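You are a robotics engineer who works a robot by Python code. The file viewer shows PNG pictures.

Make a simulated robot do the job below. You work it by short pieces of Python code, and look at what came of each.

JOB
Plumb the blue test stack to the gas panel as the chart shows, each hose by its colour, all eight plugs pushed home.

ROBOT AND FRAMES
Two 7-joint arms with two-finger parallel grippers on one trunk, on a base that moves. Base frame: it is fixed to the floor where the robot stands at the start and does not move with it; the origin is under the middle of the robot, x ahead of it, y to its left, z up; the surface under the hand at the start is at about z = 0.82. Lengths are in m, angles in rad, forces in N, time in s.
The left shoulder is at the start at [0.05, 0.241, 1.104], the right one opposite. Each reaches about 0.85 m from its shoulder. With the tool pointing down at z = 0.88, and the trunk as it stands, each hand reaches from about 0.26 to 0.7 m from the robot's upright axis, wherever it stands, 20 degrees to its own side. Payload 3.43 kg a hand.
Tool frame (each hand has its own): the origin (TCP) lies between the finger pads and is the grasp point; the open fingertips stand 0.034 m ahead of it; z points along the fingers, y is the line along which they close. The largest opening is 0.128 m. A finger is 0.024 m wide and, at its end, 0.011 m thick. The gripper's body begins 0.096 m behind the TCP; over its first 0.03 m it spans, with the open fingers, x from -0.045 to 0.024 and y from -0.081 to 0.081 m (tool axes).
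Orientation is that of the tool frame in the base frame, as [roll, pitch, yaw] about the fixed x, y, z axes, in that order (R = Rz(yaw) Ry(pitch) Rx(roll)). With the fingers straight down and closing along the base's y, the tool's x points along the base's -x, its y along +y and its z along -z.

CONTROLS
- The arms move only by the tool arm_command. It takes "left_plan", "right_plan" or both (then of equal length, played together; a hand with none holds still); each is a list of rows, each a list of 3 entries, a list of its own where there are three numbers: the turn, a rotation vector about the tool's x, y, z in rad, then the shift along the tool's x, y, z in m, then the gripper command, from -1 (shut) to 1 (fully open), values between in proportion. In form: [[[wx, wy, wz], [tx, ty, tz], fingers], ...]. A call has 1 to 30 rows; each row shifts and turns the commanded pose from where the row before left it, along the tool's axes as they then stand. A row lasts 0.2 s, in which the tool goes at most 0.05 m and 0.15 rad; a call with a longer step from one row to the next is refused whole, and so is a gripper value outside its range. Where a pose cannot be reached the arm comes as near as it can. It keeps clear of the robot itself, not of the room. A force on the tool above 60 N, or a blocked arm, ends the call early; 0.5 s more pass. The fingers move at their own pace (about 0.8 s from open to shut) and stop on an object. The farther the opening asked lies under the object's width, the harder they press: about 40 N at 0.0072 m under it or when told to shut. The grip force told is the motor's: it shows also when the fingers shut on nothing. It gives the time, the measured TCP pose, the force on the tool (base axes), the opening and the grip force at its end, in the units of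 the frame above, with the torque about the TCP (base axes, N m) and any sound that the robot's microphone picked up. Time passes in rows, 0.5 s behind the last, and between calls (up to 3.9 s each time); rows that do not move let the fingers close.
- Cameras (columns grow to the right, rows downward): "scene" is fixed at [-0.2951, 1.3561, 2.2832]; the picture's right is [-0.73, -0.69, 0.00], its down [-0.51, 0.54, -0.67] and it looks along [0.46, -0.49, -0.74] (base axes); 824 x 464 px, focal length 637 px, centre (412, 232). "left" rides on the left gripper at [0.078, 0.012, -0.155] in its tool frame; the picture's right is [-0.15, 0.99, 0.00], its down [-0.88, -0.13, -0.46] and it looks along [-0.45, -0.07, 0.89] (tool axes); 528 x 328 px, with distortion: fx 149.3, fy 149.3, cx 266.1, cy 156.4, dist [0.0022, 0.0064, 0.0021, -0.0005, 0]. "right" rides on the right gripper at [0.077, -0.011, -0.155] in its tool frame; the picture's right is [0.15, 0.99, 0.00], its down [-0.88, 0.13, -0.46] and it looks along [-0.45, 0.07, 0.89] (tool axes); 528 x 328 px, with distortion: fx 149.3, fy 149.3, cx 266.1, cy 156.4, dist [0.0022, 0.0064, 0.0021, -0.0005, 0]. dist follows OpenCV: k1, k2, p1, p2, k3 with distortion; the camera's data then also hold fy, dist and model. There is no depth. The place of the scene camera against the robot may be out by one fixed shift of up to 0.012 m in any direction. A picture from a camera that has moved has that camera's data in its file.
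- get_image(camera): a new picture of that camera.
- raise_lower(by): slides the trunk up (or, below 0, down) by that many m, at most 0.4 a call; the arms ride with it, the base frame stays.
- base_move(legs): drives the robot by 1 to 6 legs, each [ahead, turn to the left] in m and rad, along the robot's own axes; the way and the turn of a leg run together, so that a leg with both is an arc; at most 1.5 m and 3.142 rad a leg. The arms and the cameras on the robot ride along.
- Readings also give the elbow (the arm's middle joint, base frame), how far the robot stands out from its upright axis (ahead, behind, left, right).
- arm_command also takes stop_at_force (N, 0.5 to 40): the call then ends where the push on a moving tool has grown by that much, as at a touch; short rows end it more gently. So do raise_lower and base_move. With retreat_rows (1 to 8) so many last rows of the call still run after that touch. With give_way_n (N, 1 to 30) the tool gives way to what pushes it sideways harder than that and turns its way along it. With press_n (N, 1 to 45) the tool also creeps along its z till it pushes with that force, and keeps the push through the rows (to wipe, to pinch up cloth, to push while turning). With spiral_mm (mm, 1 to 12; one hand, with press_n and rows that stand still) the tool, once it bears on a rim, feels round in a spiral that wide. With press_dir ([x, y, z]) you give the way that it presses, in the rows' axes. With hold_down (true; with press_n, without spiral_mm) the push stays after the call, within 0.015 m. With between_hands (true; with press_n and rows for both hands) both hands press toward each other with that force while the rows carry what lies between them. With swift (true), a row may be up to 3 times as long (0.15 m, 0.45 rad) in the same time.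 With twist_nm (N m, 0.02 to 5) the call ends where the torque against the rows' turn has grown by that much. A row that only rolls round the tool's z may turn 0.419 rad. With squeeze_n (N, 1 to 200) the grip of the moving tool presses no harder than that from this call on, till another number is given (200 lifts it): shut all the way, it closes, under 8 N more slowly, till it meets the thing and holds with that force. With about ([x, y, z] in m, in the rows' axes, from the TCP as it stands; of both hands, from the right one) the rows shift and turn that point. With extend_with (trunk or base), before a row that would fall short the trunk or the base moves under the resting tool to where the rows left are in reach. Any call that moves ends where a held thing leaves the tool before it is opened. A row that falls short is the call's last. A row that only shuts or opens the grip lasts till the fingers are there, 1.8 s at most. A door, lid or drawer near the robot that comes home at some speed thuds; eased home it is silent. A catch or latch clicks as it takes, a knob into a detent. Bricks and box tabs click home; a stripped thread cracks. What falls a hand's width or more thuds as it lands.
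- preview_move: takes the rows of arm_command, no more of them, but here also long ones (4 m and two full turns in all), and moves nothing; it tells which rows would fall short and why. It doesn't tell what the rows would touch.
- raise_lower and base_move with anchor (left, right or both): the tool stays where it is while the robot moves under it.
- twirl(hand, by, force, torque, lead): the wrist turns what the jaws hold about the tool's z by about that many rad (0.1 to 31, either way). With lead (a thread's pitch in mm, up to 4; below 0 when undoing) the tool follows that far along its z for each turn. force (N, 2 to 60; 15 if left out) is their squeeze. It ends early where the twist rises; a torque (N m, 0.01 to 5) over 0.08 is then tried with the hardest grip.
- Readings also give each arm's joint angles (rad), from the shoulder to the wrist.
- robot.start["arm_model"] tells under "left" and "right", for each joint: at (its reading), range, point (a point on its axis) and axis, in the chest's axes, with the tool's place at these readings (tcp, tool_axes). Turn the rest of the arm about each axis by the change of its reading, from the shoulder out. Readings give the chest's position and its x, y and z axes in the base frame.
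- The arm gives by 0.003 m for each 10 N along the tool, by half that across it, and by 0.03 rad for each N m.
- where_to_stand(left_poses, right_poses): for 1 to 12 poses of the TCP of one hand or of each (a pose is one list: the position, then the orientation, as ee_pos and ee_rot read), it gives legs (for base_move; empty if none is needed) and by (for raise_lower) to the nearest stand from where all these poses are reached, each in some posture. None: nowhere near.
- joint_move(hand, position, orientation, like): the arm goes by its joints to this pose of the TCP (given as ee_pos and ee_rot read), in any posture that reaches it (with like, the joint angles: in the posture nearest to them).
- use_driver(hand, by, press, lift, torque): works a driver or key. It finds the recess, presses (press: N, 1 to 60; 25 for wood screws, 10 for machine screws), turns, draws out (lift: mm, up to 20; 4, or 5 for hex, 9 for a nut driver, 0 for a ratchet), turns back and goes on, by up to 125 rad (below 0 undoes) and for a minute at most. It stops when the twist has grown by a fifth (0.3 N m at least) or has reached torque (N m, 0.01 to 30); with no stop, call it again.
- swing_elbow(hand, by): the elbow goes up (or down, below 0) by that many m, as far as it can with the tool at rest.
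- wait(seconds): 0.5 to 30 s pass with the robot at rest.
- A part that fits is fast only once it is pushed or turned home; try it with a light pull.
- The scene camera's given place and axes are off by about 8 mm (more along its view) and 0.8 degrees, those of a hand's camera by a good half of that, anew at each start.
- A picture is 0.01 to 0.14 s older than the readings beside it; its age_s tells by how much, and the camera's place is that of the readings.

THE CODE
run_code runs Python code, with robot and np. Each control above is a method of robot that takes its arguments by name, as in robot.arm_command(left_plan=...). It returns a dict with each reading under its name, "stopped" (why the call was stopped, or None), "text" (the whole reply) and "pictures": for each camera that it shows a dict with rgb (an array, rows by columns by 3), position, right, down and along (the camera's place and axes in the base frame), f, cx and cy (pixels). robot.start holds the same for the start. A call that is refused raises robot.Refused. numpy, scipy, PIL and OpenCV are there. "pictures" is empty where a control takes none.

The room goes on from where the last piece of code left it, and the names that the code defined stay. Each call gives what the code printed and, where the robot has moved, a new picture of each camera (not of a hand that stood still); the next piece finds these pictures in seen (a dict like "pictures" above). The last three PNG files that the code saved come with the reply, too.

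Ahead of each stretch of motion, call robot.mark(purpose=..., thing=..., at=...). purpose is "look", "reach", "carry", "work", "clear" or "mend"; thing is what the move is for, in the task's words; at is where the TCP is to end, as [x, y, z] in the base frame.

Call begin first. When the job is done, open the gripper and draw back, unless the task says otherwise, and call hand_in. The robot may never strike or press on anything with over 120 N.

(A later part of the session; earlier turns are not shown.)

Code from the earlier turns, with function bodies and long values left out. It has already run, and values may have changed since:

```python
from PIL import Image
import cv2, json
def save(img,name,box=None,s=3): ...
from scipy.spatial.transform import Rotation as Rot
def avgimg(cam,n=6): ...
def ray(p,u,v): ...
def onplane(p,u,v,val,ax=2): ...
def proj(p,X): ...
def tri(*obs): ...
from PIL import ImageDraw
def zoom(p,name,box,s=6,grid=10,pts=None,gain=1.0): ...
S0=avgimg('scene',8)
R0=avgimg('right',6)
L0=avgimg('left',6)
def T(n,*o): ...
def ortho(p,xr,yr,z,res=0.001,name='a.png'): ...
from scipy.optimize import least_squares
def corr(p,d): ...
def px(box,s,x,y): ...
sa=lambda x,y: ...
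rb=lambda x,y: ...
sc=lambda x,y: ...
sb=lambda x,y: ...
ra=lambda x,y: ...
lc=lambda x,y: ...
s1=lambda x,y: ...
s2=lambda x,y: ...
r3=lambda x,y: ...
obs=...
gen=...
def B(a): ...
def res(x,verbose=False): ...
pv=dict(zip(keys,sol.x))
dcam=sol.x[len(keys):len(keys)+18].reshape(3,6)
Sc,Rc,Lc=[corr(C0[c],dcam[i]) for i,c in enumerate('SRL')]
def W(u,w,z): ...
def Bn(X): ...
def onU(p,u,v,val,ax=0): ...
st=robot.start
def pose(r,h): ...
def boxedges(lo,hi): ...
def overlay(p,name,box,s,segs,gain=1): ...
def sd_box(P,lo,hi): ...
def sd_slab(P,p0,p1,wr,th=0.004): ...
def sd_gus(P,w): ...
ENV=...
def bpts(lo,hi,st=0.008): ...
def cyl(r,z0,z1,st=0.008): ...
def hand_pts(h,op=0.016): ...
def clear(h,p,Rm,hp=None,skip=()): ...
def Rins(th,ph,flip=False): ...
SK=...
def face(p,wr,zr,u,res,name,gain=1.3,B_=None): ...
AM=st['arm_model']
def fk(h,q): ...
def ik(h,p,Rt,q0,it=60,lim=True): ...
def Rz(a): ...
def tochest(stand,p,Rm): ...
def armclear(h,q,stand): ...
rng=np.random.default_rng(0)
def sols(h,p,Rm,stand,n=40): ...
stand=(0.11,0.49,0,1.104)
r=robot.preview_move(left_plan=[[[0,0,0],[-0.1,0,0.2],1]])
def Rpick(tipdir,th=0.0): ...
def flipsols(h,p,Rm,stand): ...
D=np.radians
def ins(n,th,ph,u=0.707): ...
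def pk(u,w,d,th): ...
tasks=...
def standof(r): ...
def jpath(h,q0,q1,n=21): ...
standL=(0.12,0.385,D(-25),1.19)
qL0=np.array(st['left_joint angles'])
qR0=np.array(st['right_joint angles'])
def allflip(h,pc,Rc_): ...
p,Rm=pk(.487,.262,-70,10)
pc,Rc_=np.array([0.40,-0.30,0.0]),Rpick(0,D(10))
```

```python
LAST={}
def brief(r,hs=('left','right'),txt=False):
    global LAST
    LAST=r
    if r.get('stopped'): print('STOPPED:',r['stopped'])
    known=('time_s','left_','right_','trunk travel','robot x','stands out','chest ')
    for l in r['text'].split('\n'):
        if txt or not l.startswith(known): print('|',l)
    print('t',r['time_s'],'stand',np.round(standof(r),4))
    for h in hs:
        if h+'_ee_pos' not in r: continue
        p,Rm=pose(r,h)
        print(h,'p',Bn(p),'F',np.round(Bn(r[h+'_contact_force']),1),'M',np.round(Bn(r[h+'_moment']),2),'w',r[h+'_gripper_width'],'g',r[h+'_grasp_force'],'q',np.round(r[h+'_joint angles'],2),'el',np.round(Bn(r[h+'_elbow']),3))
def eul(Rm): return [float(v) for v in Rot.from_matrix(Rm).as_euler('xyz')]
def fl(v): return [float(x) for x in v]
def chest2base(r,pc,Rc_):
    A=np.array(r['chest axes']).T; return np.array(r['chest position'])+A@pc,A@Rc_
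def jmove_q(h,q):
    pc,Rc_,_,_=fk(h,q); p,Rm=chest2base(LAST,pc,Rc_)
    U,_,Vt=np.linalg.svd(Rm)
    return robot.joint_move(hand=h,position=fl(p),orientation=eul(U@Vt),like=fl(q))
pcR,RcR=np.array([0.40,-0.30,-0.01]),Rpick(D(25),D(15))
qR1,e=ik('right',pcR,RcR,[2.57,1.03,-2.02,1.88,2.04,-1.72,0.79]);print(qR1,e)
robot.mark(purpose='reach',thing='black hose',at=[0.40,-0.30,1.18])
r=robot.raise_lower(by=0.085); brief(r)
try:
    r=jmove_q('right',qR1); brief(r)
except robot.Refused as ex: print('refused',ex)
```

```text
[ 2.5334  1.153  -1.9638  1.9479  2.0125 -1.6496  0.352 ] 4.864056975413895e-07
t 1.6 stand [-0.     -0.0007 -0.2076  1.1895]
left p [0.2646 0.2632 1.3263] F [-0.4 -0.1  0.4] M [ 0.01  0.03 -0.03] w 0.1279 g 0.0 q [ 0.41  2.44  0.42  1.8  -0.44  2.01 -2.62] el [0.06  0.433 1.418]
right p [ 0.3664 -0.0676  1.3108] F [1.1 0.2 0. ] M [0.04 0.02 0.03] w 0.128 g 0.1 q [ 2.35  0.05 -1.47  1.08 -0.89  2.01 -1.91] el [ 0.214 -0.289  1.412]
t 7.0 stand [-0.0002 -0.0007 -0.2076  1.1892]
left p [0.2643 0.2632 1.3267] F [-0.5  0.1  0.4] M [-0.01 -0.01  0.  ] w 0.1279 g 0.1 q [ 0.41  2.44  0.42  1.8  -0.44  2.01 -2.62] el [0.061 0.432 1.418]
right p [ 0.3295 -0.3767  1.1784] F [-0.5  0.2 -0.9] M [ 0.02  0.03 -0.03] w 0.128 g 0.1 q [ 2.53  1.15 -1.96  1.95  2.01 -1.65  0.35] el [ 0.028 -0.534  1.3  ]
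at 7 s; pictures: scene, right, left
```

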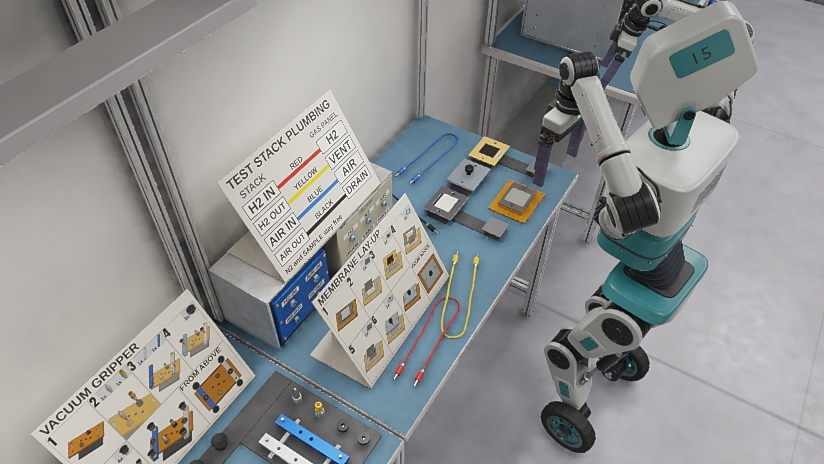

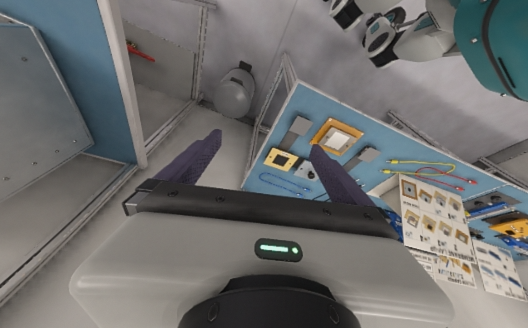

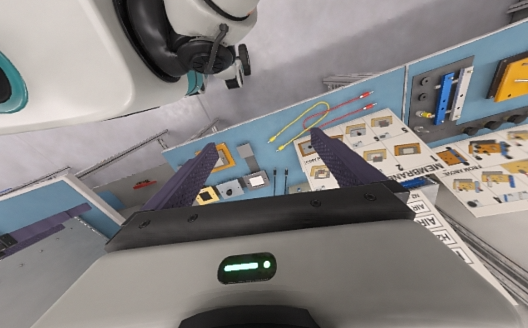

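```python
PICS={'S0':S0,'R0':R0,'L0':L0}
PICS['R1']=avgimg('right',3);PICS['L1']=avgimg('left',3)
p,Rm=pk(.487,.262,-70,10); pc,Rc_=tochest(standL,p+[0,0,0.30],Rm)
qL1,e=ik('left',pc,Rc_,[2.38,0.43,-1.97,1.96,2.16,-1.18,0.53]);print(qL1,e,pc)
robot.mark(purpose='reach',thing='yellow hose plug',at=fl(W(*p)))
try:
    r=jmove_q('left',qL1); brief(r); print(r['stands out'])
except robot.Refused as ex: print('refused',ex)
S1=corr(avgimg('scene',3),dcam[0])
segs=[]
for lo,hi,col in [((-.177,-.15,.83),(.10,.15,.85),(255,0,0)),((-.1,-.14,.95),(.14,.14,.96),(0,255,0))]:
    segs+=[(a,b,col) for a,b in boxedges(lo,hi)]
overlay(S1,'a.png',(520,150,740,464),4,segs,gain=1.4)
zoom(PICS['R1'],'b.png',(300,0,528,150),6,gain=1.4)
```

```text
[ 2.4358  0.4365 -1.9086  1.8639  2.2532 -1.2999  0.4737] 4.086012857168166e-05 [ 0.3813  0.0469 -0.0374]
refused it found no way there; nothing moved
at 7 s; pictures: scene, a.png, b.png
```

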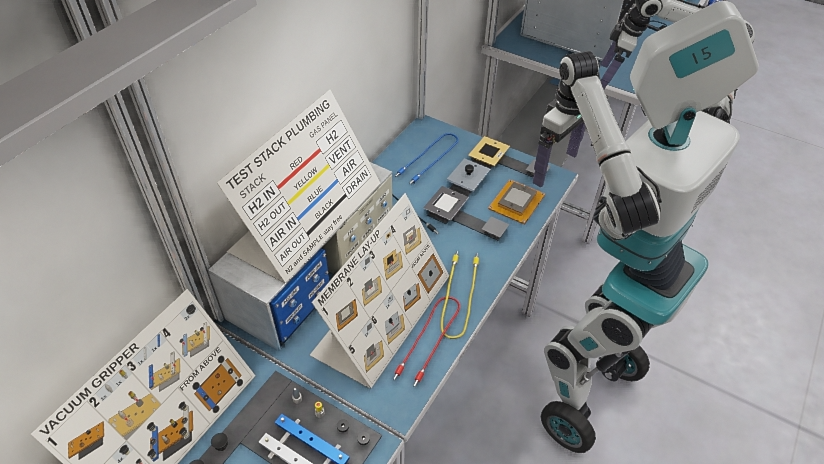

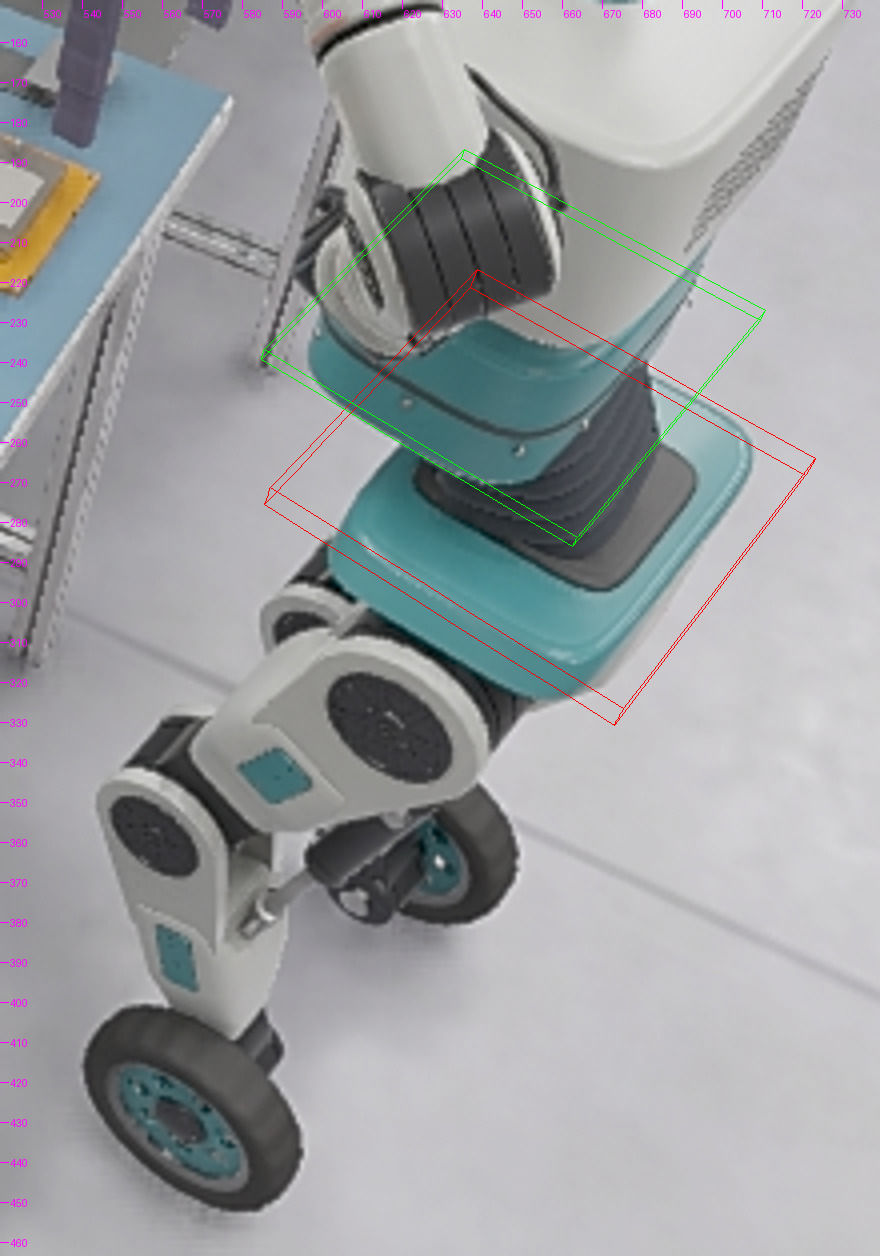

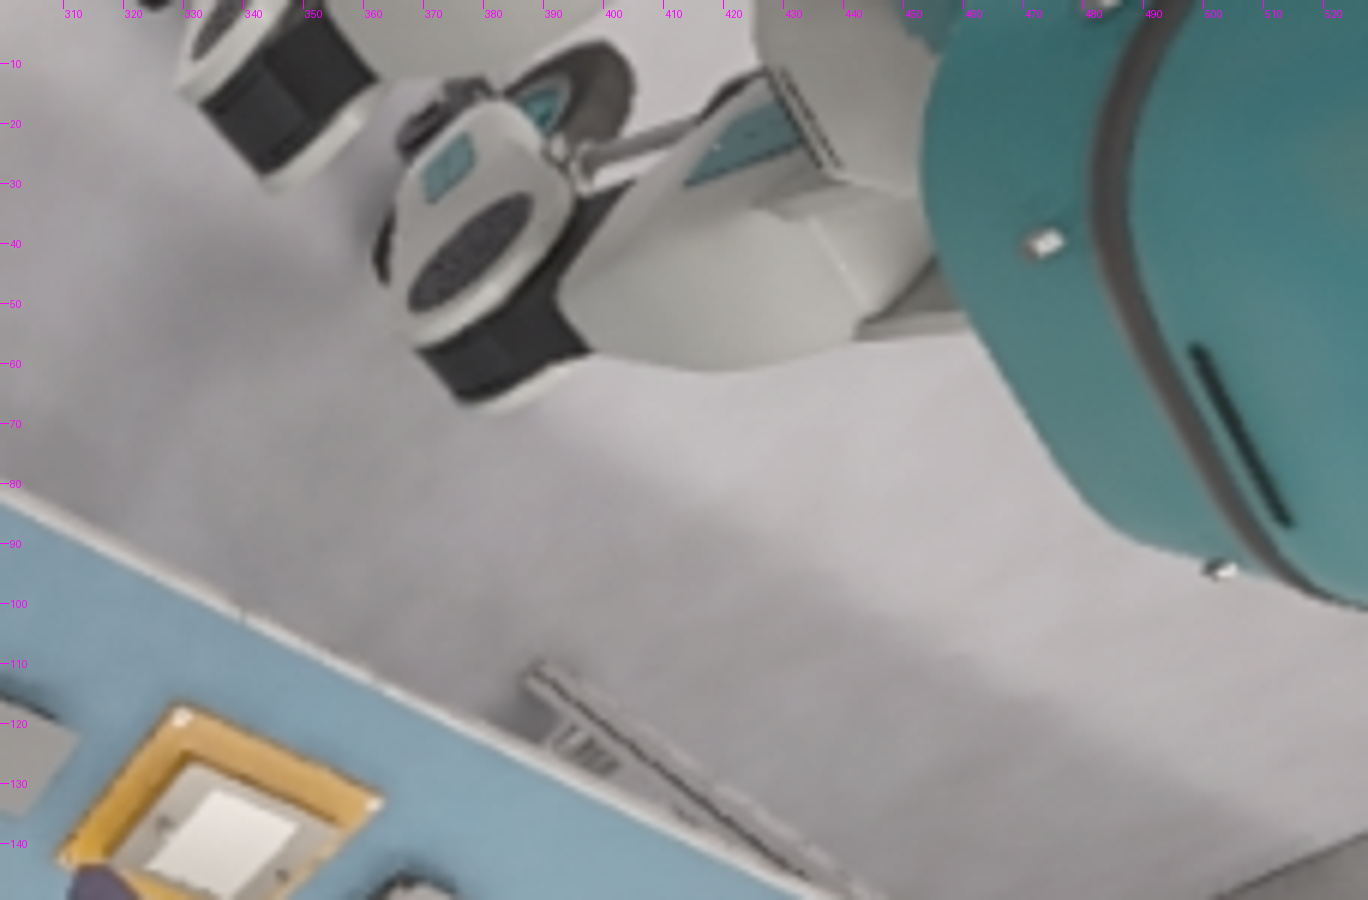

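```python
qL0=np.array(LAST['left_joint angles'])
for t in (0.9,0.8,0.72,0.68):
    q=qL0+(qL1-qL0)*t; d,s,X=jpath('left',qL0,q); d2,s2_,_=jpath('left',q,qL1); x,Rm,pts,_=fk('left',q)
    print(t,np.round(q,2),round(d,3),round(d2,3),x,Rm[:,2])
print(np.round(jpath('left',qL0,qL1)[2][::2],2))
```

```text
0.9 [ 2.23  0.64 -1.68  1.86  1.98 -0.97  0.16] 0.33 0.011 [ 0.4561 -0.0011  0.0362] [ 0.3599 -0.5796 -0.7311]
0.8 [ 2.03  0.84 -1.44  1.85  1.72 -0.64 -0.15] 0.286 0.044 [0.5235 0.0327 0.1498] [ 0.5776 -0.7737 -0.2602]
0.72 [ 1.87  1.   -1.26  1.85  1.5  -0.37 -0.39] 0.233 0.082 [0.5508 0.117  0.2379] [ 0.6807 -0.7194  0.1382]
0.68 [ 1.79  1.08 -1.16  1.84  1.39 -0.24 -0.52] 0.202 0.102 [0.5498 0.1692 0.2752] [ 0.6909 -0.651   0.3144]
[[ 0.2   0.31  0.14]
 [ 0.23  0.27  0.16]
 [ 0.25  0.26  0.24]
 [ 0.28  0.29  0.32]
 [ 0.34  0.34  0.37]
 [ 0.43  0.35  0.37]
 [ 0.52  0.27  0.33]
 [ 0.55  0.14  0.26]
 [ 0.52  0.03  0.15]
 [ 0.46 -0.    0.04]
 [ 0.38  0.05 -0.04]]
at 7 s; pictures: none, as the robot has not moved
```

```python
cands=[]
for pc,yaw,th in [((0.39,0.08,-0.03),-45,10),((0.42,0.10,-0.03),-45,15),((0.42,0.15,-0.03),-35,15),((0.42,0.22,-0.02),-30,15),((0.40,0.28,-0.01),-25,15)]:
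    for q0 in ([2.43,0.6,-1.95,1.9,2.1,-1.4,0.45],[0.4,2.2,0.2,1.85,2.3,-1.5,0.4]):
        q,e=ik('left',np.array(pc),Rpick(D(yaw),D(th)),q0)
        if e<1e-3 and q0[0]>1: cands.append(q)
for q in cands:
    try:
        r=jmove_q('left',q); brief(r); print(r['stands out']); break
    except robot.Refused as ex: print(np.round(q,2),'refused',ex)
```

```text
[ 2.4   0.54 -1.87  1.87  2.21 -1.38  0.43] refused it found no way there; nothing moved
[ 2.38  0.63 -1.9   1.87  2.14 -1.33  0.36] refused it found no way there; nothing moved
[ 2.44  0.75 -1.96  1.93  2.11 -1.36  0.46] refused it found no way there; nothing moved
t 12.6 stand [ 0.0006 -0.0008 -0.2076  1.1882]
left p [0.4564 0.1279 1.1693] F [ 0.4 -1.  -0.3] M [-0.02 -0.01  0.  ] w 0.1279 g 0.1 q [ 2.42  0.94 -1.9   1.93  2.04 -1.52  0.43] el [0.28  0.433 1.33 ]
right p [ 0.3298 -0.3769  1.1784] F [ 1.2 -0.1  0.6] M [-0.02 -0.03  0.  ] w 0.128 g 0.0 q [ 2.56  1.15 -1.99  1.94  2.02 -1.64  0.34] el [ 0.027 -0.533  1.304]
[0.475, 0.28, 0.549, 0.585]
at 13 s; pictures: scene, left
```

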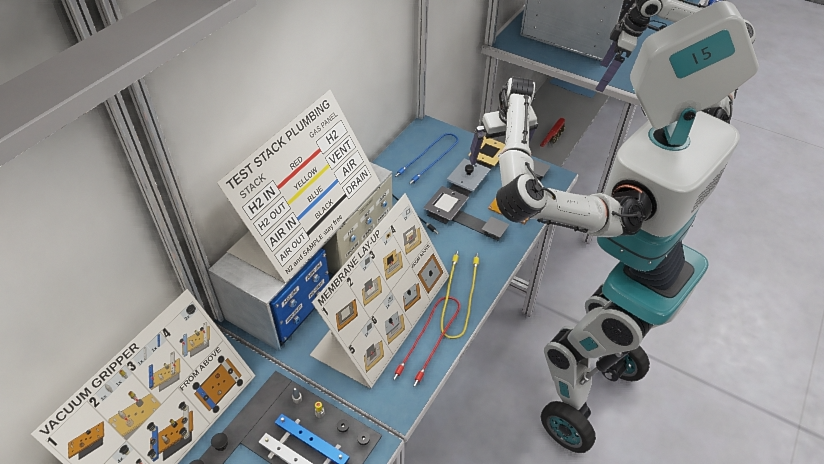

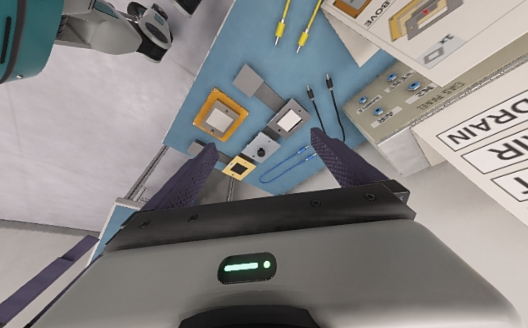

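```python
PICS['L2']=avgimg('left',5)
zoom(PICS['L2'],'a.png',(250,0,470,200),7)
def drive_sim(s0,legs,n=20):
    u,w,h=s0[:3];out=[]
    for d,t in legs:
        for i in range(n):
            hm=h+t/n/2; u+=d/n*np.cos(hm); w+=d/n*np.sin(hm); h+=t/n; out.append((u,w,h,s0[3]))
    return out
def robot_clear(sd,r):
    o=[]
    for h in ('left','right'):
        q=np.array(r[h+'_joint angles']);x,Rm,_,_=fk(h,q);M=Rz(sd[2])
        o.append(clear(h,M@x+[sd[0],sd[1],sd[3]],M@Rm,hand_pts(h,0.128))[0]+(h,)); o.append(armclear(h,q,sd)[0]+(h,))
    return min(o,key=lambda a:a[0])
s0=standof(LAST)
def f(x): 
    e=drive_sim(s0,[(0,x[0]),(x[1],0),(x[2],standL[2]-s0[2]-x[0])])[-1]; return [e[0]-standL[0],e[1]-standL[1],x[0]+s0[2]-D(92)]
x=least_squares(f,[1.9,.25,.2]).x; legs=[[0,x[0]],[x[1],0],[x[2],standL[2]-s0[2]-x[0]]]; print(legs)
for sd in drive_sim(s0,legs)[::4]+[standL]: print(np.round(sd,2),robot_clear(sd,LAST))
```

```text
[[0, np.float64(1.8132883280234249)], [np.float64(0.30009696352306153), 0], [np.float64(0.1863643752495456), np.float64(-2.0420352248333655)]]
[ 0.   -0.   -0.12  1.19] (0.1732618809859824, 'fing', 'chart', 'left')
[ 0.   -0.    0.25  1.19] (0.229520363649334, 'fing', 'chart', 'left')
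[ 0.   -0.    0.61  1.19] (0.27343707089666563, 'fing', 'fixture', 'right')
[ 0.   -0.    0.97  1.19] (0.18757390429970314, 'fing', 'chart', 'right')
[ 0.   -0.    1.33  1.19] (0.17380541873818892, 'fing', 'chart', 'right')
[0.   0.01 1.61 1.19] (0.25291087922915917, 'chart', 'right')
[-0.    0.07  1.61  1.19] (0.22706518067269937, 'chart', 'right')
[-0.    0.13  1.61  1.19] (0.20189300798078685, 'gusR', 'right')
[-0.01  0.19  1.61  1.19] (0.18075214783971594, 'gusR', 'right')
[-0.01  0.25  1.61  1.19] (0.17448640632302542, 'gusR', 'right')
[-0.01  0.31  1.5   1.19] (0.16446893797315448, 'gusR', 'right')
[0.   0.34 1.1  1.19] (0.11832335429508169, 'fing', 'chart', 'right')
[0.02 0.37 0.69 1.19] (0.06368629251963809, 'fing', 'gusR', 'right')
[0.06 0.39 0.28 1.19] (0.1556984443230341, 'fing', 'chart', 'right')
[ 0.09  0.39 -0.13  1.19] (0.06736183498169658, 'fing', 'chart', 'left')
[ 0.12  0.38 -0.44  1.19] (0.06160971427772045, 'fing', 'chart', 'left')
at 13 s; pictures: a.png
```

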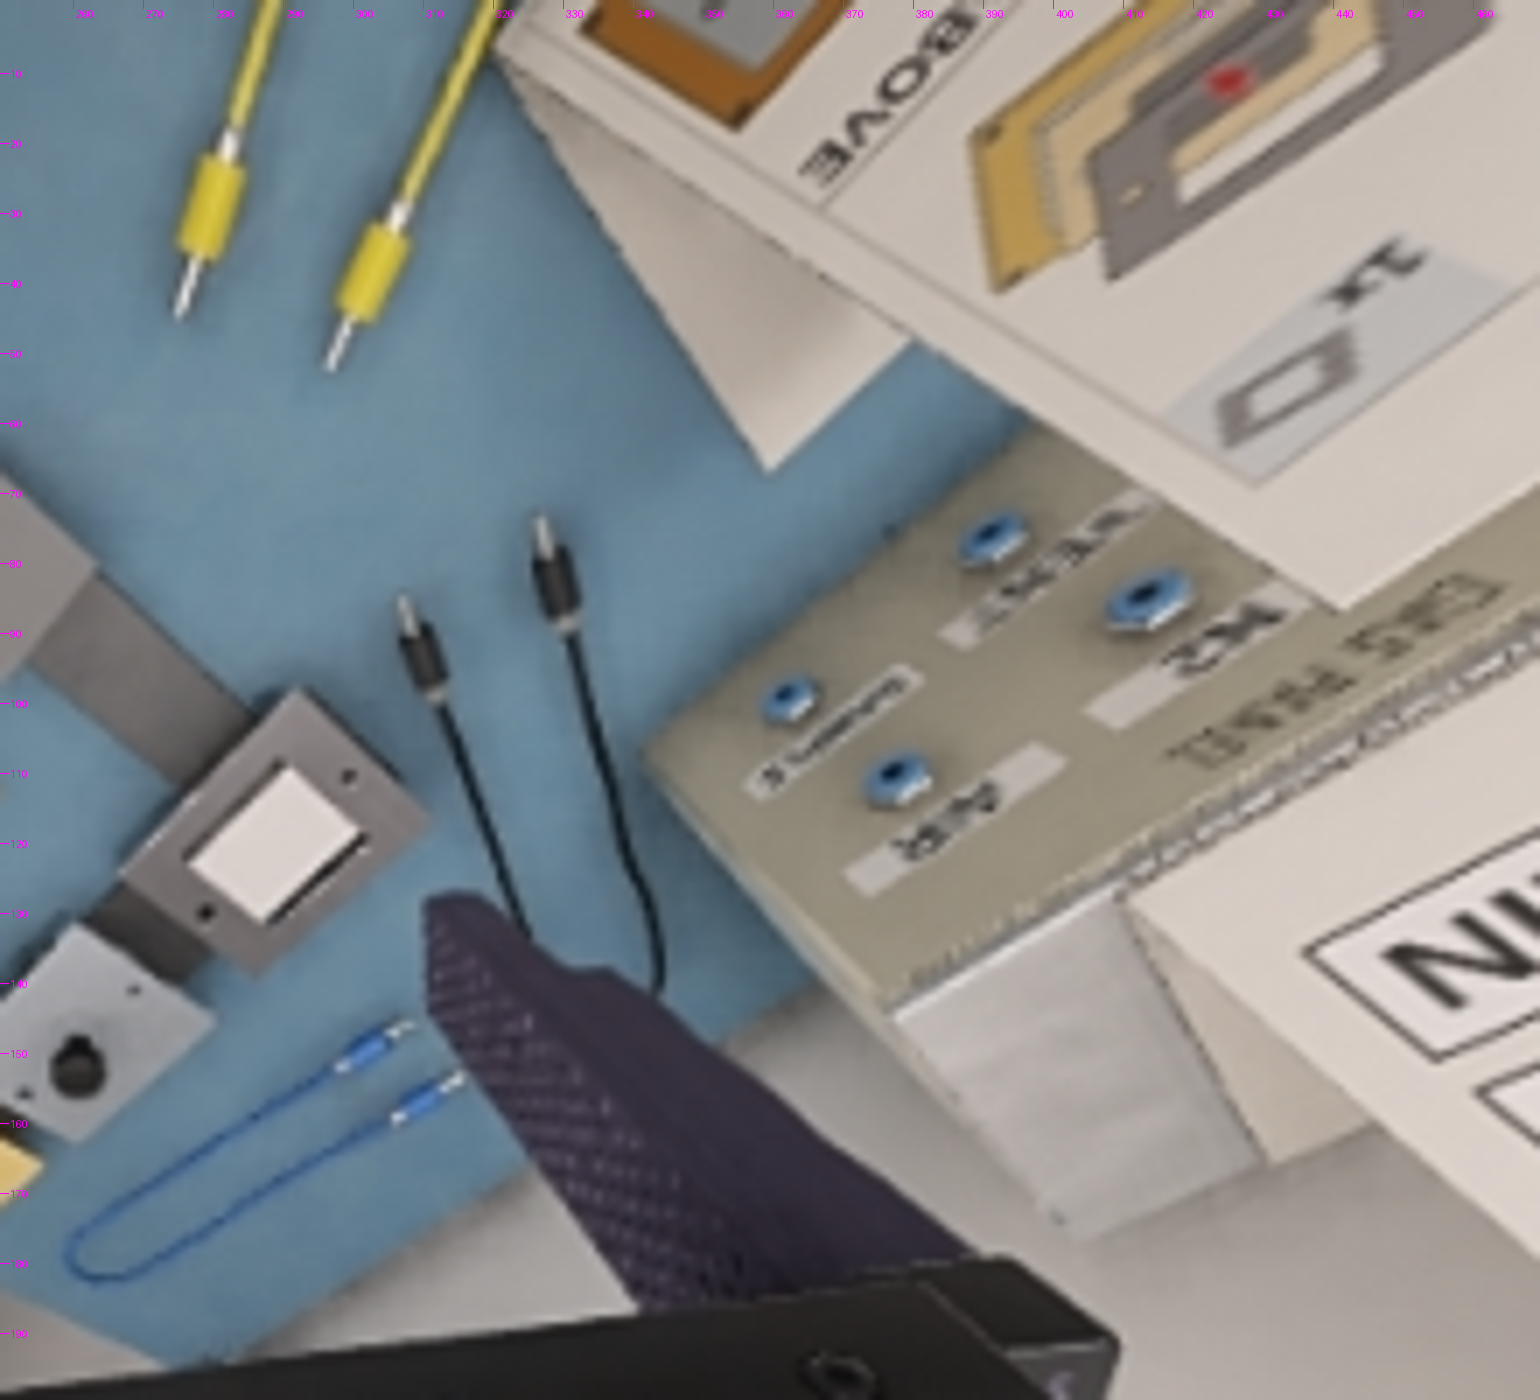

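```python
robot.mark(purpose='reach',thing='yellow hose plug',at=fl(W(0.487,0.262,0.86)))
r=robot.base_move(legs=[fl(l) for l in legs]); brief(r); print(r['robot x, y, heading'],r['chest position'],r['chest axes'])
```

```text
| cut short: leg 3
t 24.0 stand [ 0.1245  0.3852 -0.4416  1.1877]
left p [0.5973 0.402  1.1692] F [-0.4 -0.3 -0.9] M [ 0.03 -0.02  0.  ] w 0.1279 g 0.0 q [ 2.43  0.94 -1.92  1.93  2.05 -1.5   0.42] el [0.495 0.739 1.336]
right p [ 0.3562 -0.0566  1.18  ] F [-0.3 -0.3  0.2] M [-0.03 -0.01  0.  ] w 0.128 g 0.1 q [ 2.55  1.15 -1.99  1.95  2.02 -1.64  0.34] el [ 0.025 -0.142  1.304]
[0.0429, 0.4038, -0.234] [0.0424, 0.4026, 1.1877] [[0.9725, -0.2327, 0.0003], [0.2327, 0.9725, 0.0], [-0.0002, 0.0, 1.0]]
at 24 s; pictures: scene, right, left
```

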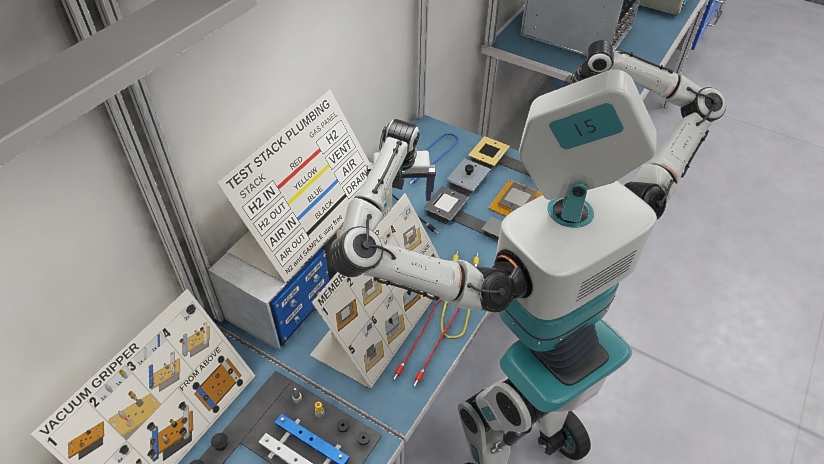

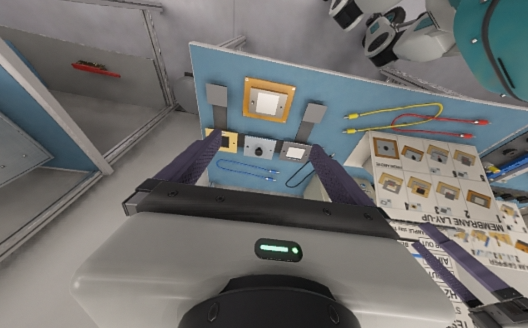

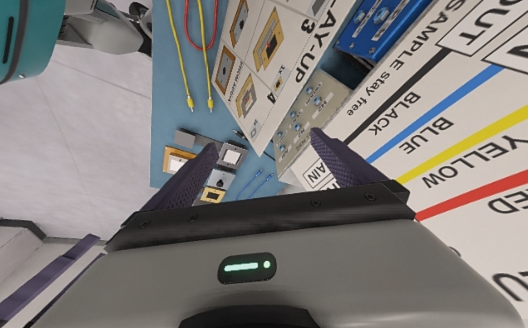

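```python
PICS['L3']=avgimg('left',6);PICS['R3']=avgimg('right',4)
RD={'L3':LAST,'R3':LAST}
zoom(PICS['L3'],'a.png',(265,0,425,180),8,gain=1.2)
zoom(PICS['L3'],'b.png',(155,0,275,125),10)
zoom(PICS['R3'],'c.png',(330,90,528,240),8)
print(PICS['L3']['position'],Bn(PICS['L3']['position']))
```

```text
[0.4258 0.6056 1.2988] [0.5415 0.5048 1.2988]
at 24 s; pictures: a.png, b.png, c.png
```

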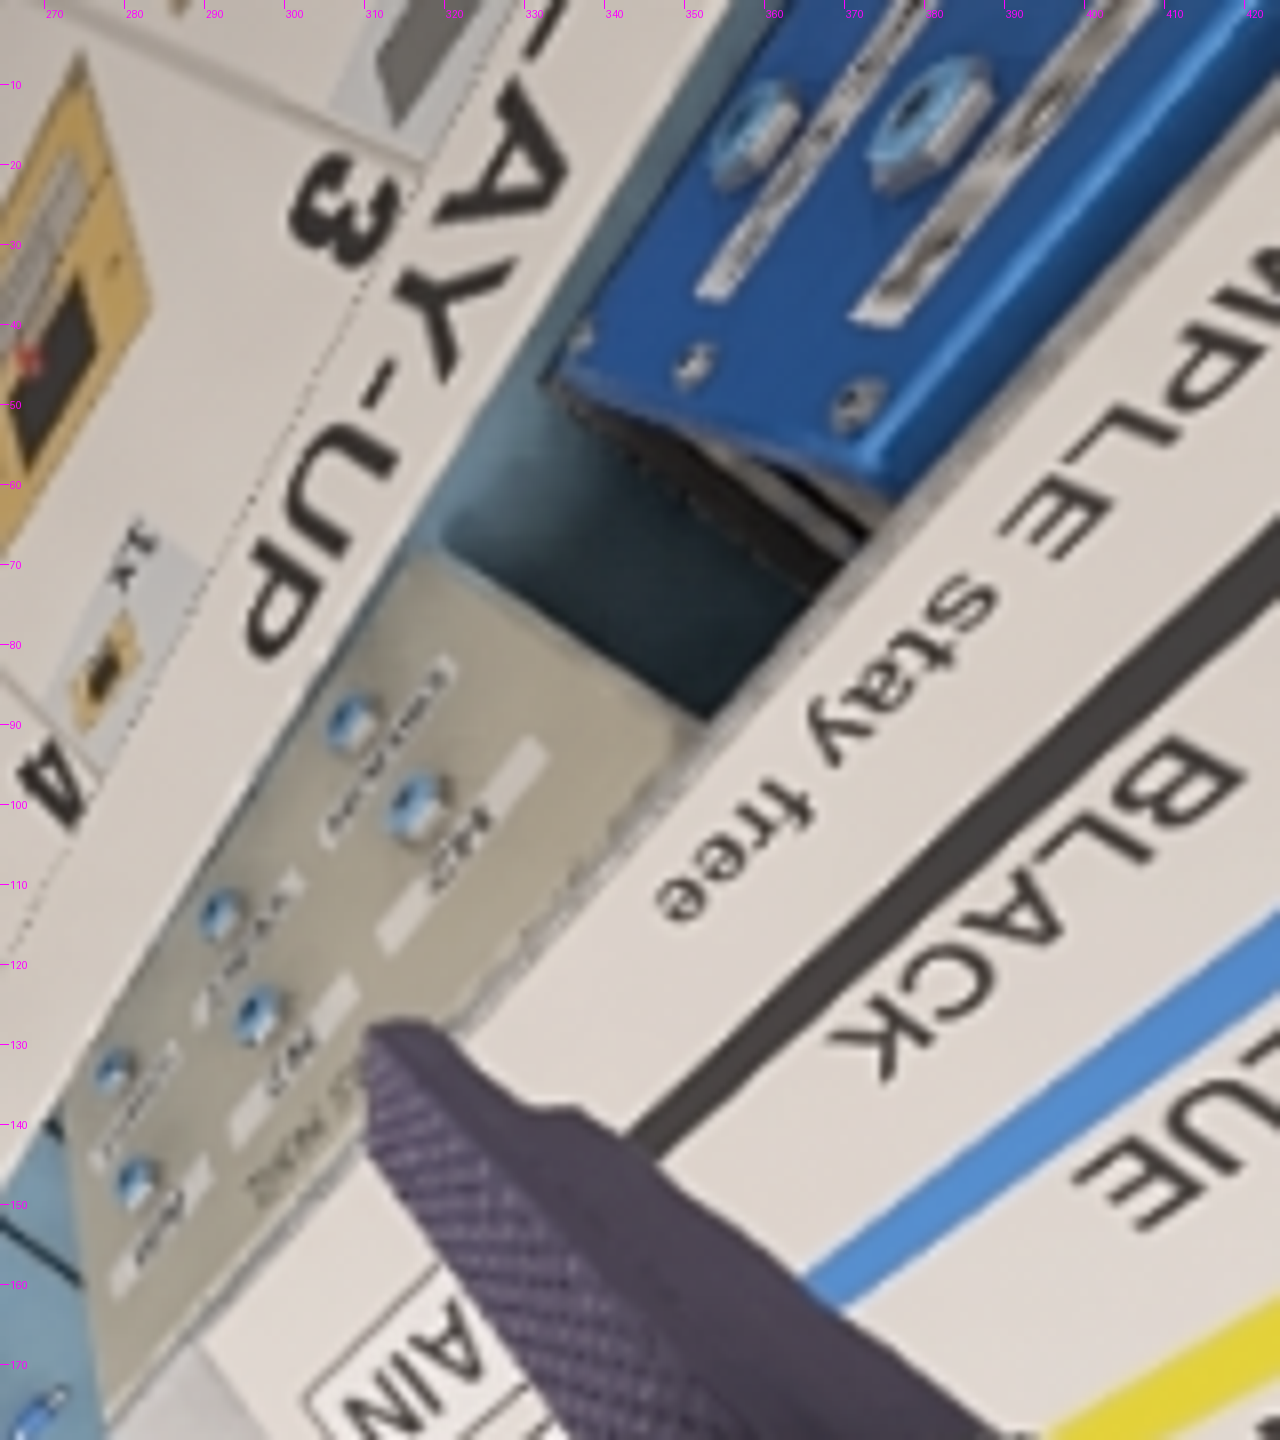

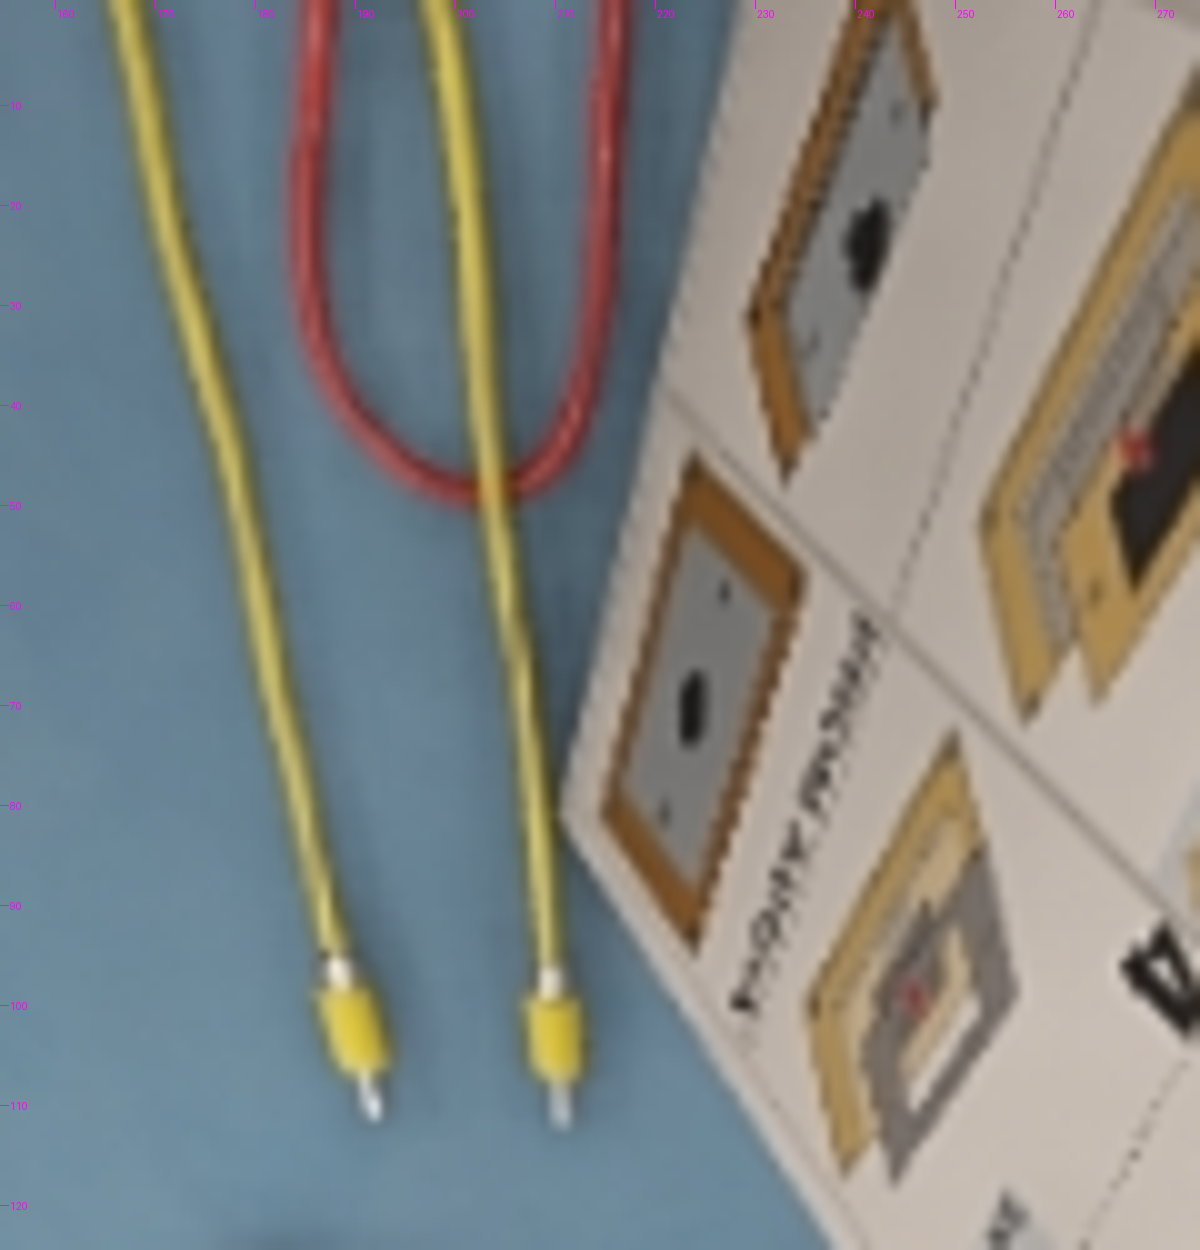

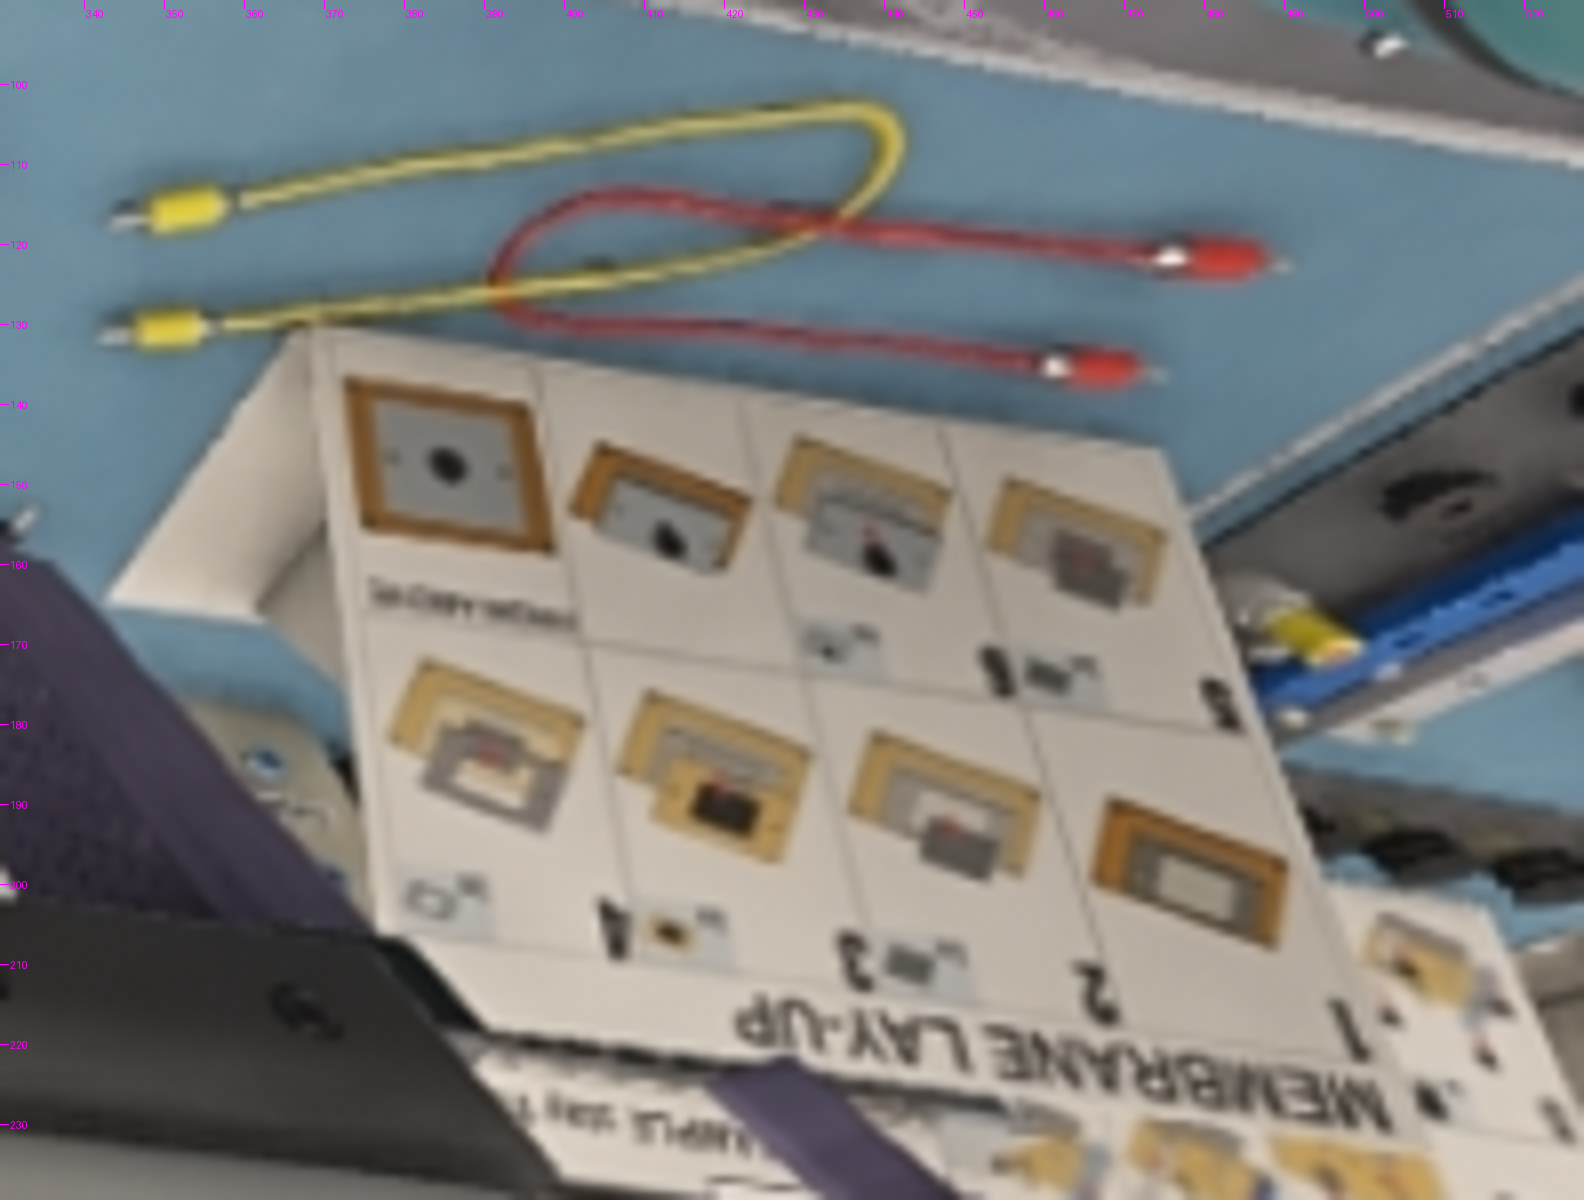

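```python
def corr2(p,d,base=None):
    q=dict(p); M=np.stack([p['right'],p['down'],p['along']],1); U,_,Vt=np.linalg.svd(M); M=U@Vt
    pos=np.array(p['position'])+M@d[:3]; M=M@Rot.from_rotvec(d[3:6]).as_matrix()
    if base is not None:
        c=np.array([0.04,0.40,0]); Rb=Rz(base[2]); pos=Rb@(pos-c)+c+[base[0],base[1],0]; M=Rb@M
    q['position']=pos; q['right'],q['down'],q['along']=M.T; return q
l2=lambda x,y:px((250,0),7,x,y); l3a=lambda x,y:px((265,0),8,x,y); l3b=lambda x,y:px((155,0),10,x,y); r3c=lambda x,y:px((330,90),8,x,y)
OB={} # name -> [spec or None, {pic:uv}]
def add(n,spec=None,**kw):
    OB.setdefault(n,[spec,{}]); OB[n][1].update(kw)
    if spec: OB[n][0]=spec
names=['corner','cBR','cBL','cTR','cTL','fR','fL','H2','N2','AIR','DRAIN','VENT','hBL','hTL','hTR','hbTL','pBL','pBR','pTL','pTR','H2IN','AIRIN','SL','y1','y2','r1','r2','k1','b2']
for n,(s,o) in zip(names,obs): add(n,s,**{c+'0':uv for c,uv in o.items()})
for i,g in enumerate(gen): add('g%d'%i,None,**{c+'0':uv for c,uv in g.items()})
for n in ('hBL','hTL','hbTL'): del OB[n]
OB['H2IN'][0]=('uss','ws1','zsu');OB['AIRIN'][0]=('uss','ws2','zsu');OB['SL'][0]=('uss','ws1','zsl')
add('SAMPLE',('us','wH2-2*dw','zl'),L2=l2(788,696),L3=l3a(108,1067)); add('AIR',L2=l2(892,775),L3=l3a(126,1178)); add('VENT',L2=l2(989,534),L3=l3a(211,912)); add('N2',L2=l2(1143,595),L3=l3a(247,1010))
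add('DRAIN',L3=l3a(338,716),R3=r3c(262,760)); add('H2',L3=l3a(403,801)); add('SR',('uss','ws2','zsl'),L3=l3a(735,126)); add('AIRIN',L3=l3a(909,110))
add('cTR',L2=l2(1343,612)); add('cBR',L2=l2(493,50),L3=l3b(558,822),R3=r3c(310,328)); add('cBL',R3=r3c(1163,448)); add('fR',L2=l2(768,474),R3=r3c(105,605))
add('y1',L2=l2(372,272),L3=l3b(555,1040),R3=r3c(168,329)); add('y2',L2=l2(211,207),L3=l3b(352,1030),R3=r3c(188,208)); add('r1',R3=r3c(1105,369)); add('r2',R3=r3c(1225,258))
add('k1',L2=l2(422,655)); add('k2',('k2u','k2w','zt+0.008'),L2=l2(555,582),L0=lc(269,815)); add('b2',L2=l2(365,1047)); add('b1',('b1u','b1w','zt+0.008'),L2=l2(425,1100),S0=s2(762,112))
add('hTR',L2=l2(893,1018)); add('pBR',L2=l2(1125,903),L3=l3a(195,1347)); add('hBR',('uf','whr','zt'),L2=l2(640,755))
add('g16',L3=l3b(692,708),R3=r3c(447,466)); add('g17',L3=l3b(868,245),R3=r3c(880,560)); add('g18',R3=r3c(1080,555)); add('g19',R3=r3c(950,828))
add('dot4',None,S0=s2(858,778),R0=r3(788,235),L2=l2(1228,80),L3=l3b(915,998),R3=r3c(490,755)); add('dot3',None,S0=s2(668,1027),R0=r3(1025,226),L3=l3b(1135,447),R3=r3c(715,790))
add('g0',L2=l2(20,1225)) if False else None
add('g4',L2=l2(215,1022)); add('g6',L2=l2(75,922)) if False else None
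STAND={k:0 for k in ('S0','R0','L0','R1','L1','L2')}; STAND.update(L3=1,R3=1)
PAR=dict(pv); PAR.update(k2u=.62,k2w=.25,b1u=.825,b1w=.018,zsu=.941,zsl=.866)
A0=pv['a']
def BA(verbose=True):
    global CAL,PAR,BOFF,FREE
    ks=list(PAR); fr=[n for n in OB if OB[n][0] is None]; ns=max(STAND.values())
    G0=[tri(*[(PICS[c],*uv) for c,uv in OB[n][1].items()])[0] for n in fr]
    def rs(x,vb=False):
        v=dict(zip(ks,x));n=len(ks);d=x[n:n+18].reshape(3,6);bo=np.vstack([np.zeros(3),x[n+18:n+18+3*ns].reshape(-1,3)]);G=dict(zip(fr,x[n+18+3*ns:].reshape(-1,3)))
        byp={}
        for nm,(s,o) in OB.items():
            X=G[nm] if s is None else B(v['a'])@np.array([eval(e,{},v) for e in s])
            for c,uv in o.items(): byp.setdefault(c,[]).append((nm,X,uv))
        r=[]
        for c,L in byp.items():
            cam=corr2(PICS[c],d['SRL'.index(c[0])],bo[STAND[c]])
            e=proj(cam,np.array([l[1] for l in L]))-np.array([l[2] for l in L]); r+=list(e.ravel()/0.4)
            if vb:
                for l,ee in zip(L,e):
                    if np.abs(ee).max()>0.9: print(c,l[0],np.round(ee,1))
        r+=list(d[0,:3]/0.009)+list(d[0,3:]/0.012)+list(d[1:,:3].ravel()/0.003)+list(d[1:,3:].ravel()/0.008)+list((bo[1:]/[.002,.002,.002]).ravel())
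        r+=[(v['zt']-0.82)/0.01]+[(v[k]-PAR[k])/1.0 for k in ks]
        if vb: return v,d,bo,G
        return np.array(r)
    s=least_squares(rs,np.r_[[PAR[k] for k in ks],np.zeros(18+3*ns),np.ravel(G0)],loss='soft_l1',x_scale=0.01,max_nfev=40)
    PAR,d,BOFF,FREE=rs(s.x,True); CAL=dict(zip('SRL',d))
    print({k:round(float(v),4) for k,v in PAR.items()}); print(d); print(BOFF)
BA()
```

```text
S0 cBL [-1.   0.1]
S0 cTL [-0.1 -1. ]
S0 fL [-1.1 -0.5]
S0 hTR [ 0.3 -1.4]
S0 pBR [-1.1 -0. ]
S0 pTR [-0.8 -2.1]
S0 g17 [ 12.3 -12.6]
R0 g17 [-0.8 -1. ]
L0 g17 [-6.7  2.3]
L2 cTR [-1.8 -0.3]
L2 fR [ 0.1 -0.9]
L2 hTR [1.6 0.3]
L2 pBR [-1.6 -0. ]
L2 g4 [-19.2  17.3]
L3 g17 [  0.5 -53.6]
R3 cBR [-0.5 -1.3]
{'a': 0.2197, 'zt': 0.8228, 'ue': 0.3089, 'wr': -0.2962, 'cu': 0.4763, 'cwr': 0.3218, 'cwl': 0.7441, 'ctu': 0.6285, 'ctz': 1.0848, 'fu': 0.666, 'us': 0.7274, 'zu': 0.9471, 'zl': 0.8708, 'wH2': 0.4351, 'dw': 0.0809, 'uf': 0.7328, 'zh': 1.0374, 'whl': 0.7773, 'whr': 0.2204, 'ub': 0.9282, 'pu': 0.7374, 'ptu': 0.8856, 'ptz': 1.3021, 'pwl': 0.7085, 'pwr': 0.2817, 'uss': 0.7314, 'ws1': 0.6996, 'ws2': 0.6037, 'zsu': 0.9497, 'zsl': 0.8741, 'ufs': 0.755, 'y1u': 0.4891, 'y1w': 0.2585, 'y2u': 0.4319, 'y2w': 0.2344, 'r1u': 0.4384, 'r1w': 0.6648, 'r2u': 0.3847, 'r2w': 0.6539, 'k1u': 0.6094, 'k1w': 0.1844, 'b2u': 0.765, 'b2w': 0.017, 'k2u': 0.6299, 'k2w': 0.2396, 'b1u': 0.825, 'b1w': 0.0114}
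[[-0.0041  0.0039  0.0012  0.0039  0.0196 -0.0101]
 [-0.0015  0.0008 -0.0121 -0.0035  0.0085 -0.0203]
 [ 0.001   0.0025 -0.0044 -0.0021  0.0096 -0.006 ]]
[[ 0.      0.      0.    ]
 [-0.0006  0.0024  0.0016]]
at 24 s; pictures: none, as the robot has not moved
```

```python
del OB['g17'][1]['L3']; del OB['g4'][1]['L2']
def toolcam(name,r,h):
    p,Rm=pose(r,h); c=PICS[name]; q=dict(c)
    q['position']=Rm.T@(c['position']-p)
    for k in('right','down','along'): q[k]=Rm.T@c[k]
    return q
TC={'L':toolcam('L3',LAST,'left'),'R':toolcam('R3',LAST,'right')}
for k in 'LR': print(k,TC[k]['position'],TC[k]['along'],TC[k]['right'])
tips=np.array([[x,y,0.034] for y in(-.064,.064) for x in(.012,-.012)])
for k,nm in (('L','a.png'),('R','b.png')):
    uv=proj(TC[k],tips); uv2=proj(corr2(TC[k],CAL[k]),tips); print(uv,uv2)
    zoom(PICS[k+'3'],nm,(190,115,340,175),10,pts=uv,gain=1.5)
```

```text
L [ 0.0789  0.0122 -0.1552] [-0.4507 -0.0677  0.8901] [-0.1492  0.9887 -0.0004]
R [ 0.0776 -0.0141 -0.1541] [-0.4513  0.064   0.89  ] [0.1428 0.9897 0.0013]
[[218.1568 143.8125]
 [223.0539 159.1424]
 [312.8591 130.2563]
 [313.0159 146.9251]] [[216.9691 141.6661]
 [221.7011 156.8392]
 [309.7397 129.0062]
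 [309.8734 145.354 ]]
[[221.0248 130.    ]
 [220.8956 146.809 ]
 [316.457  143.1576]
 [311.5102 158.6495]] [[223.9016 129.5411]
 [223.285  145.4044]
 [313.5506 143.8404]
 [308.6662 158.3587]]
at 24 s; pictures: a.png, b.png
```

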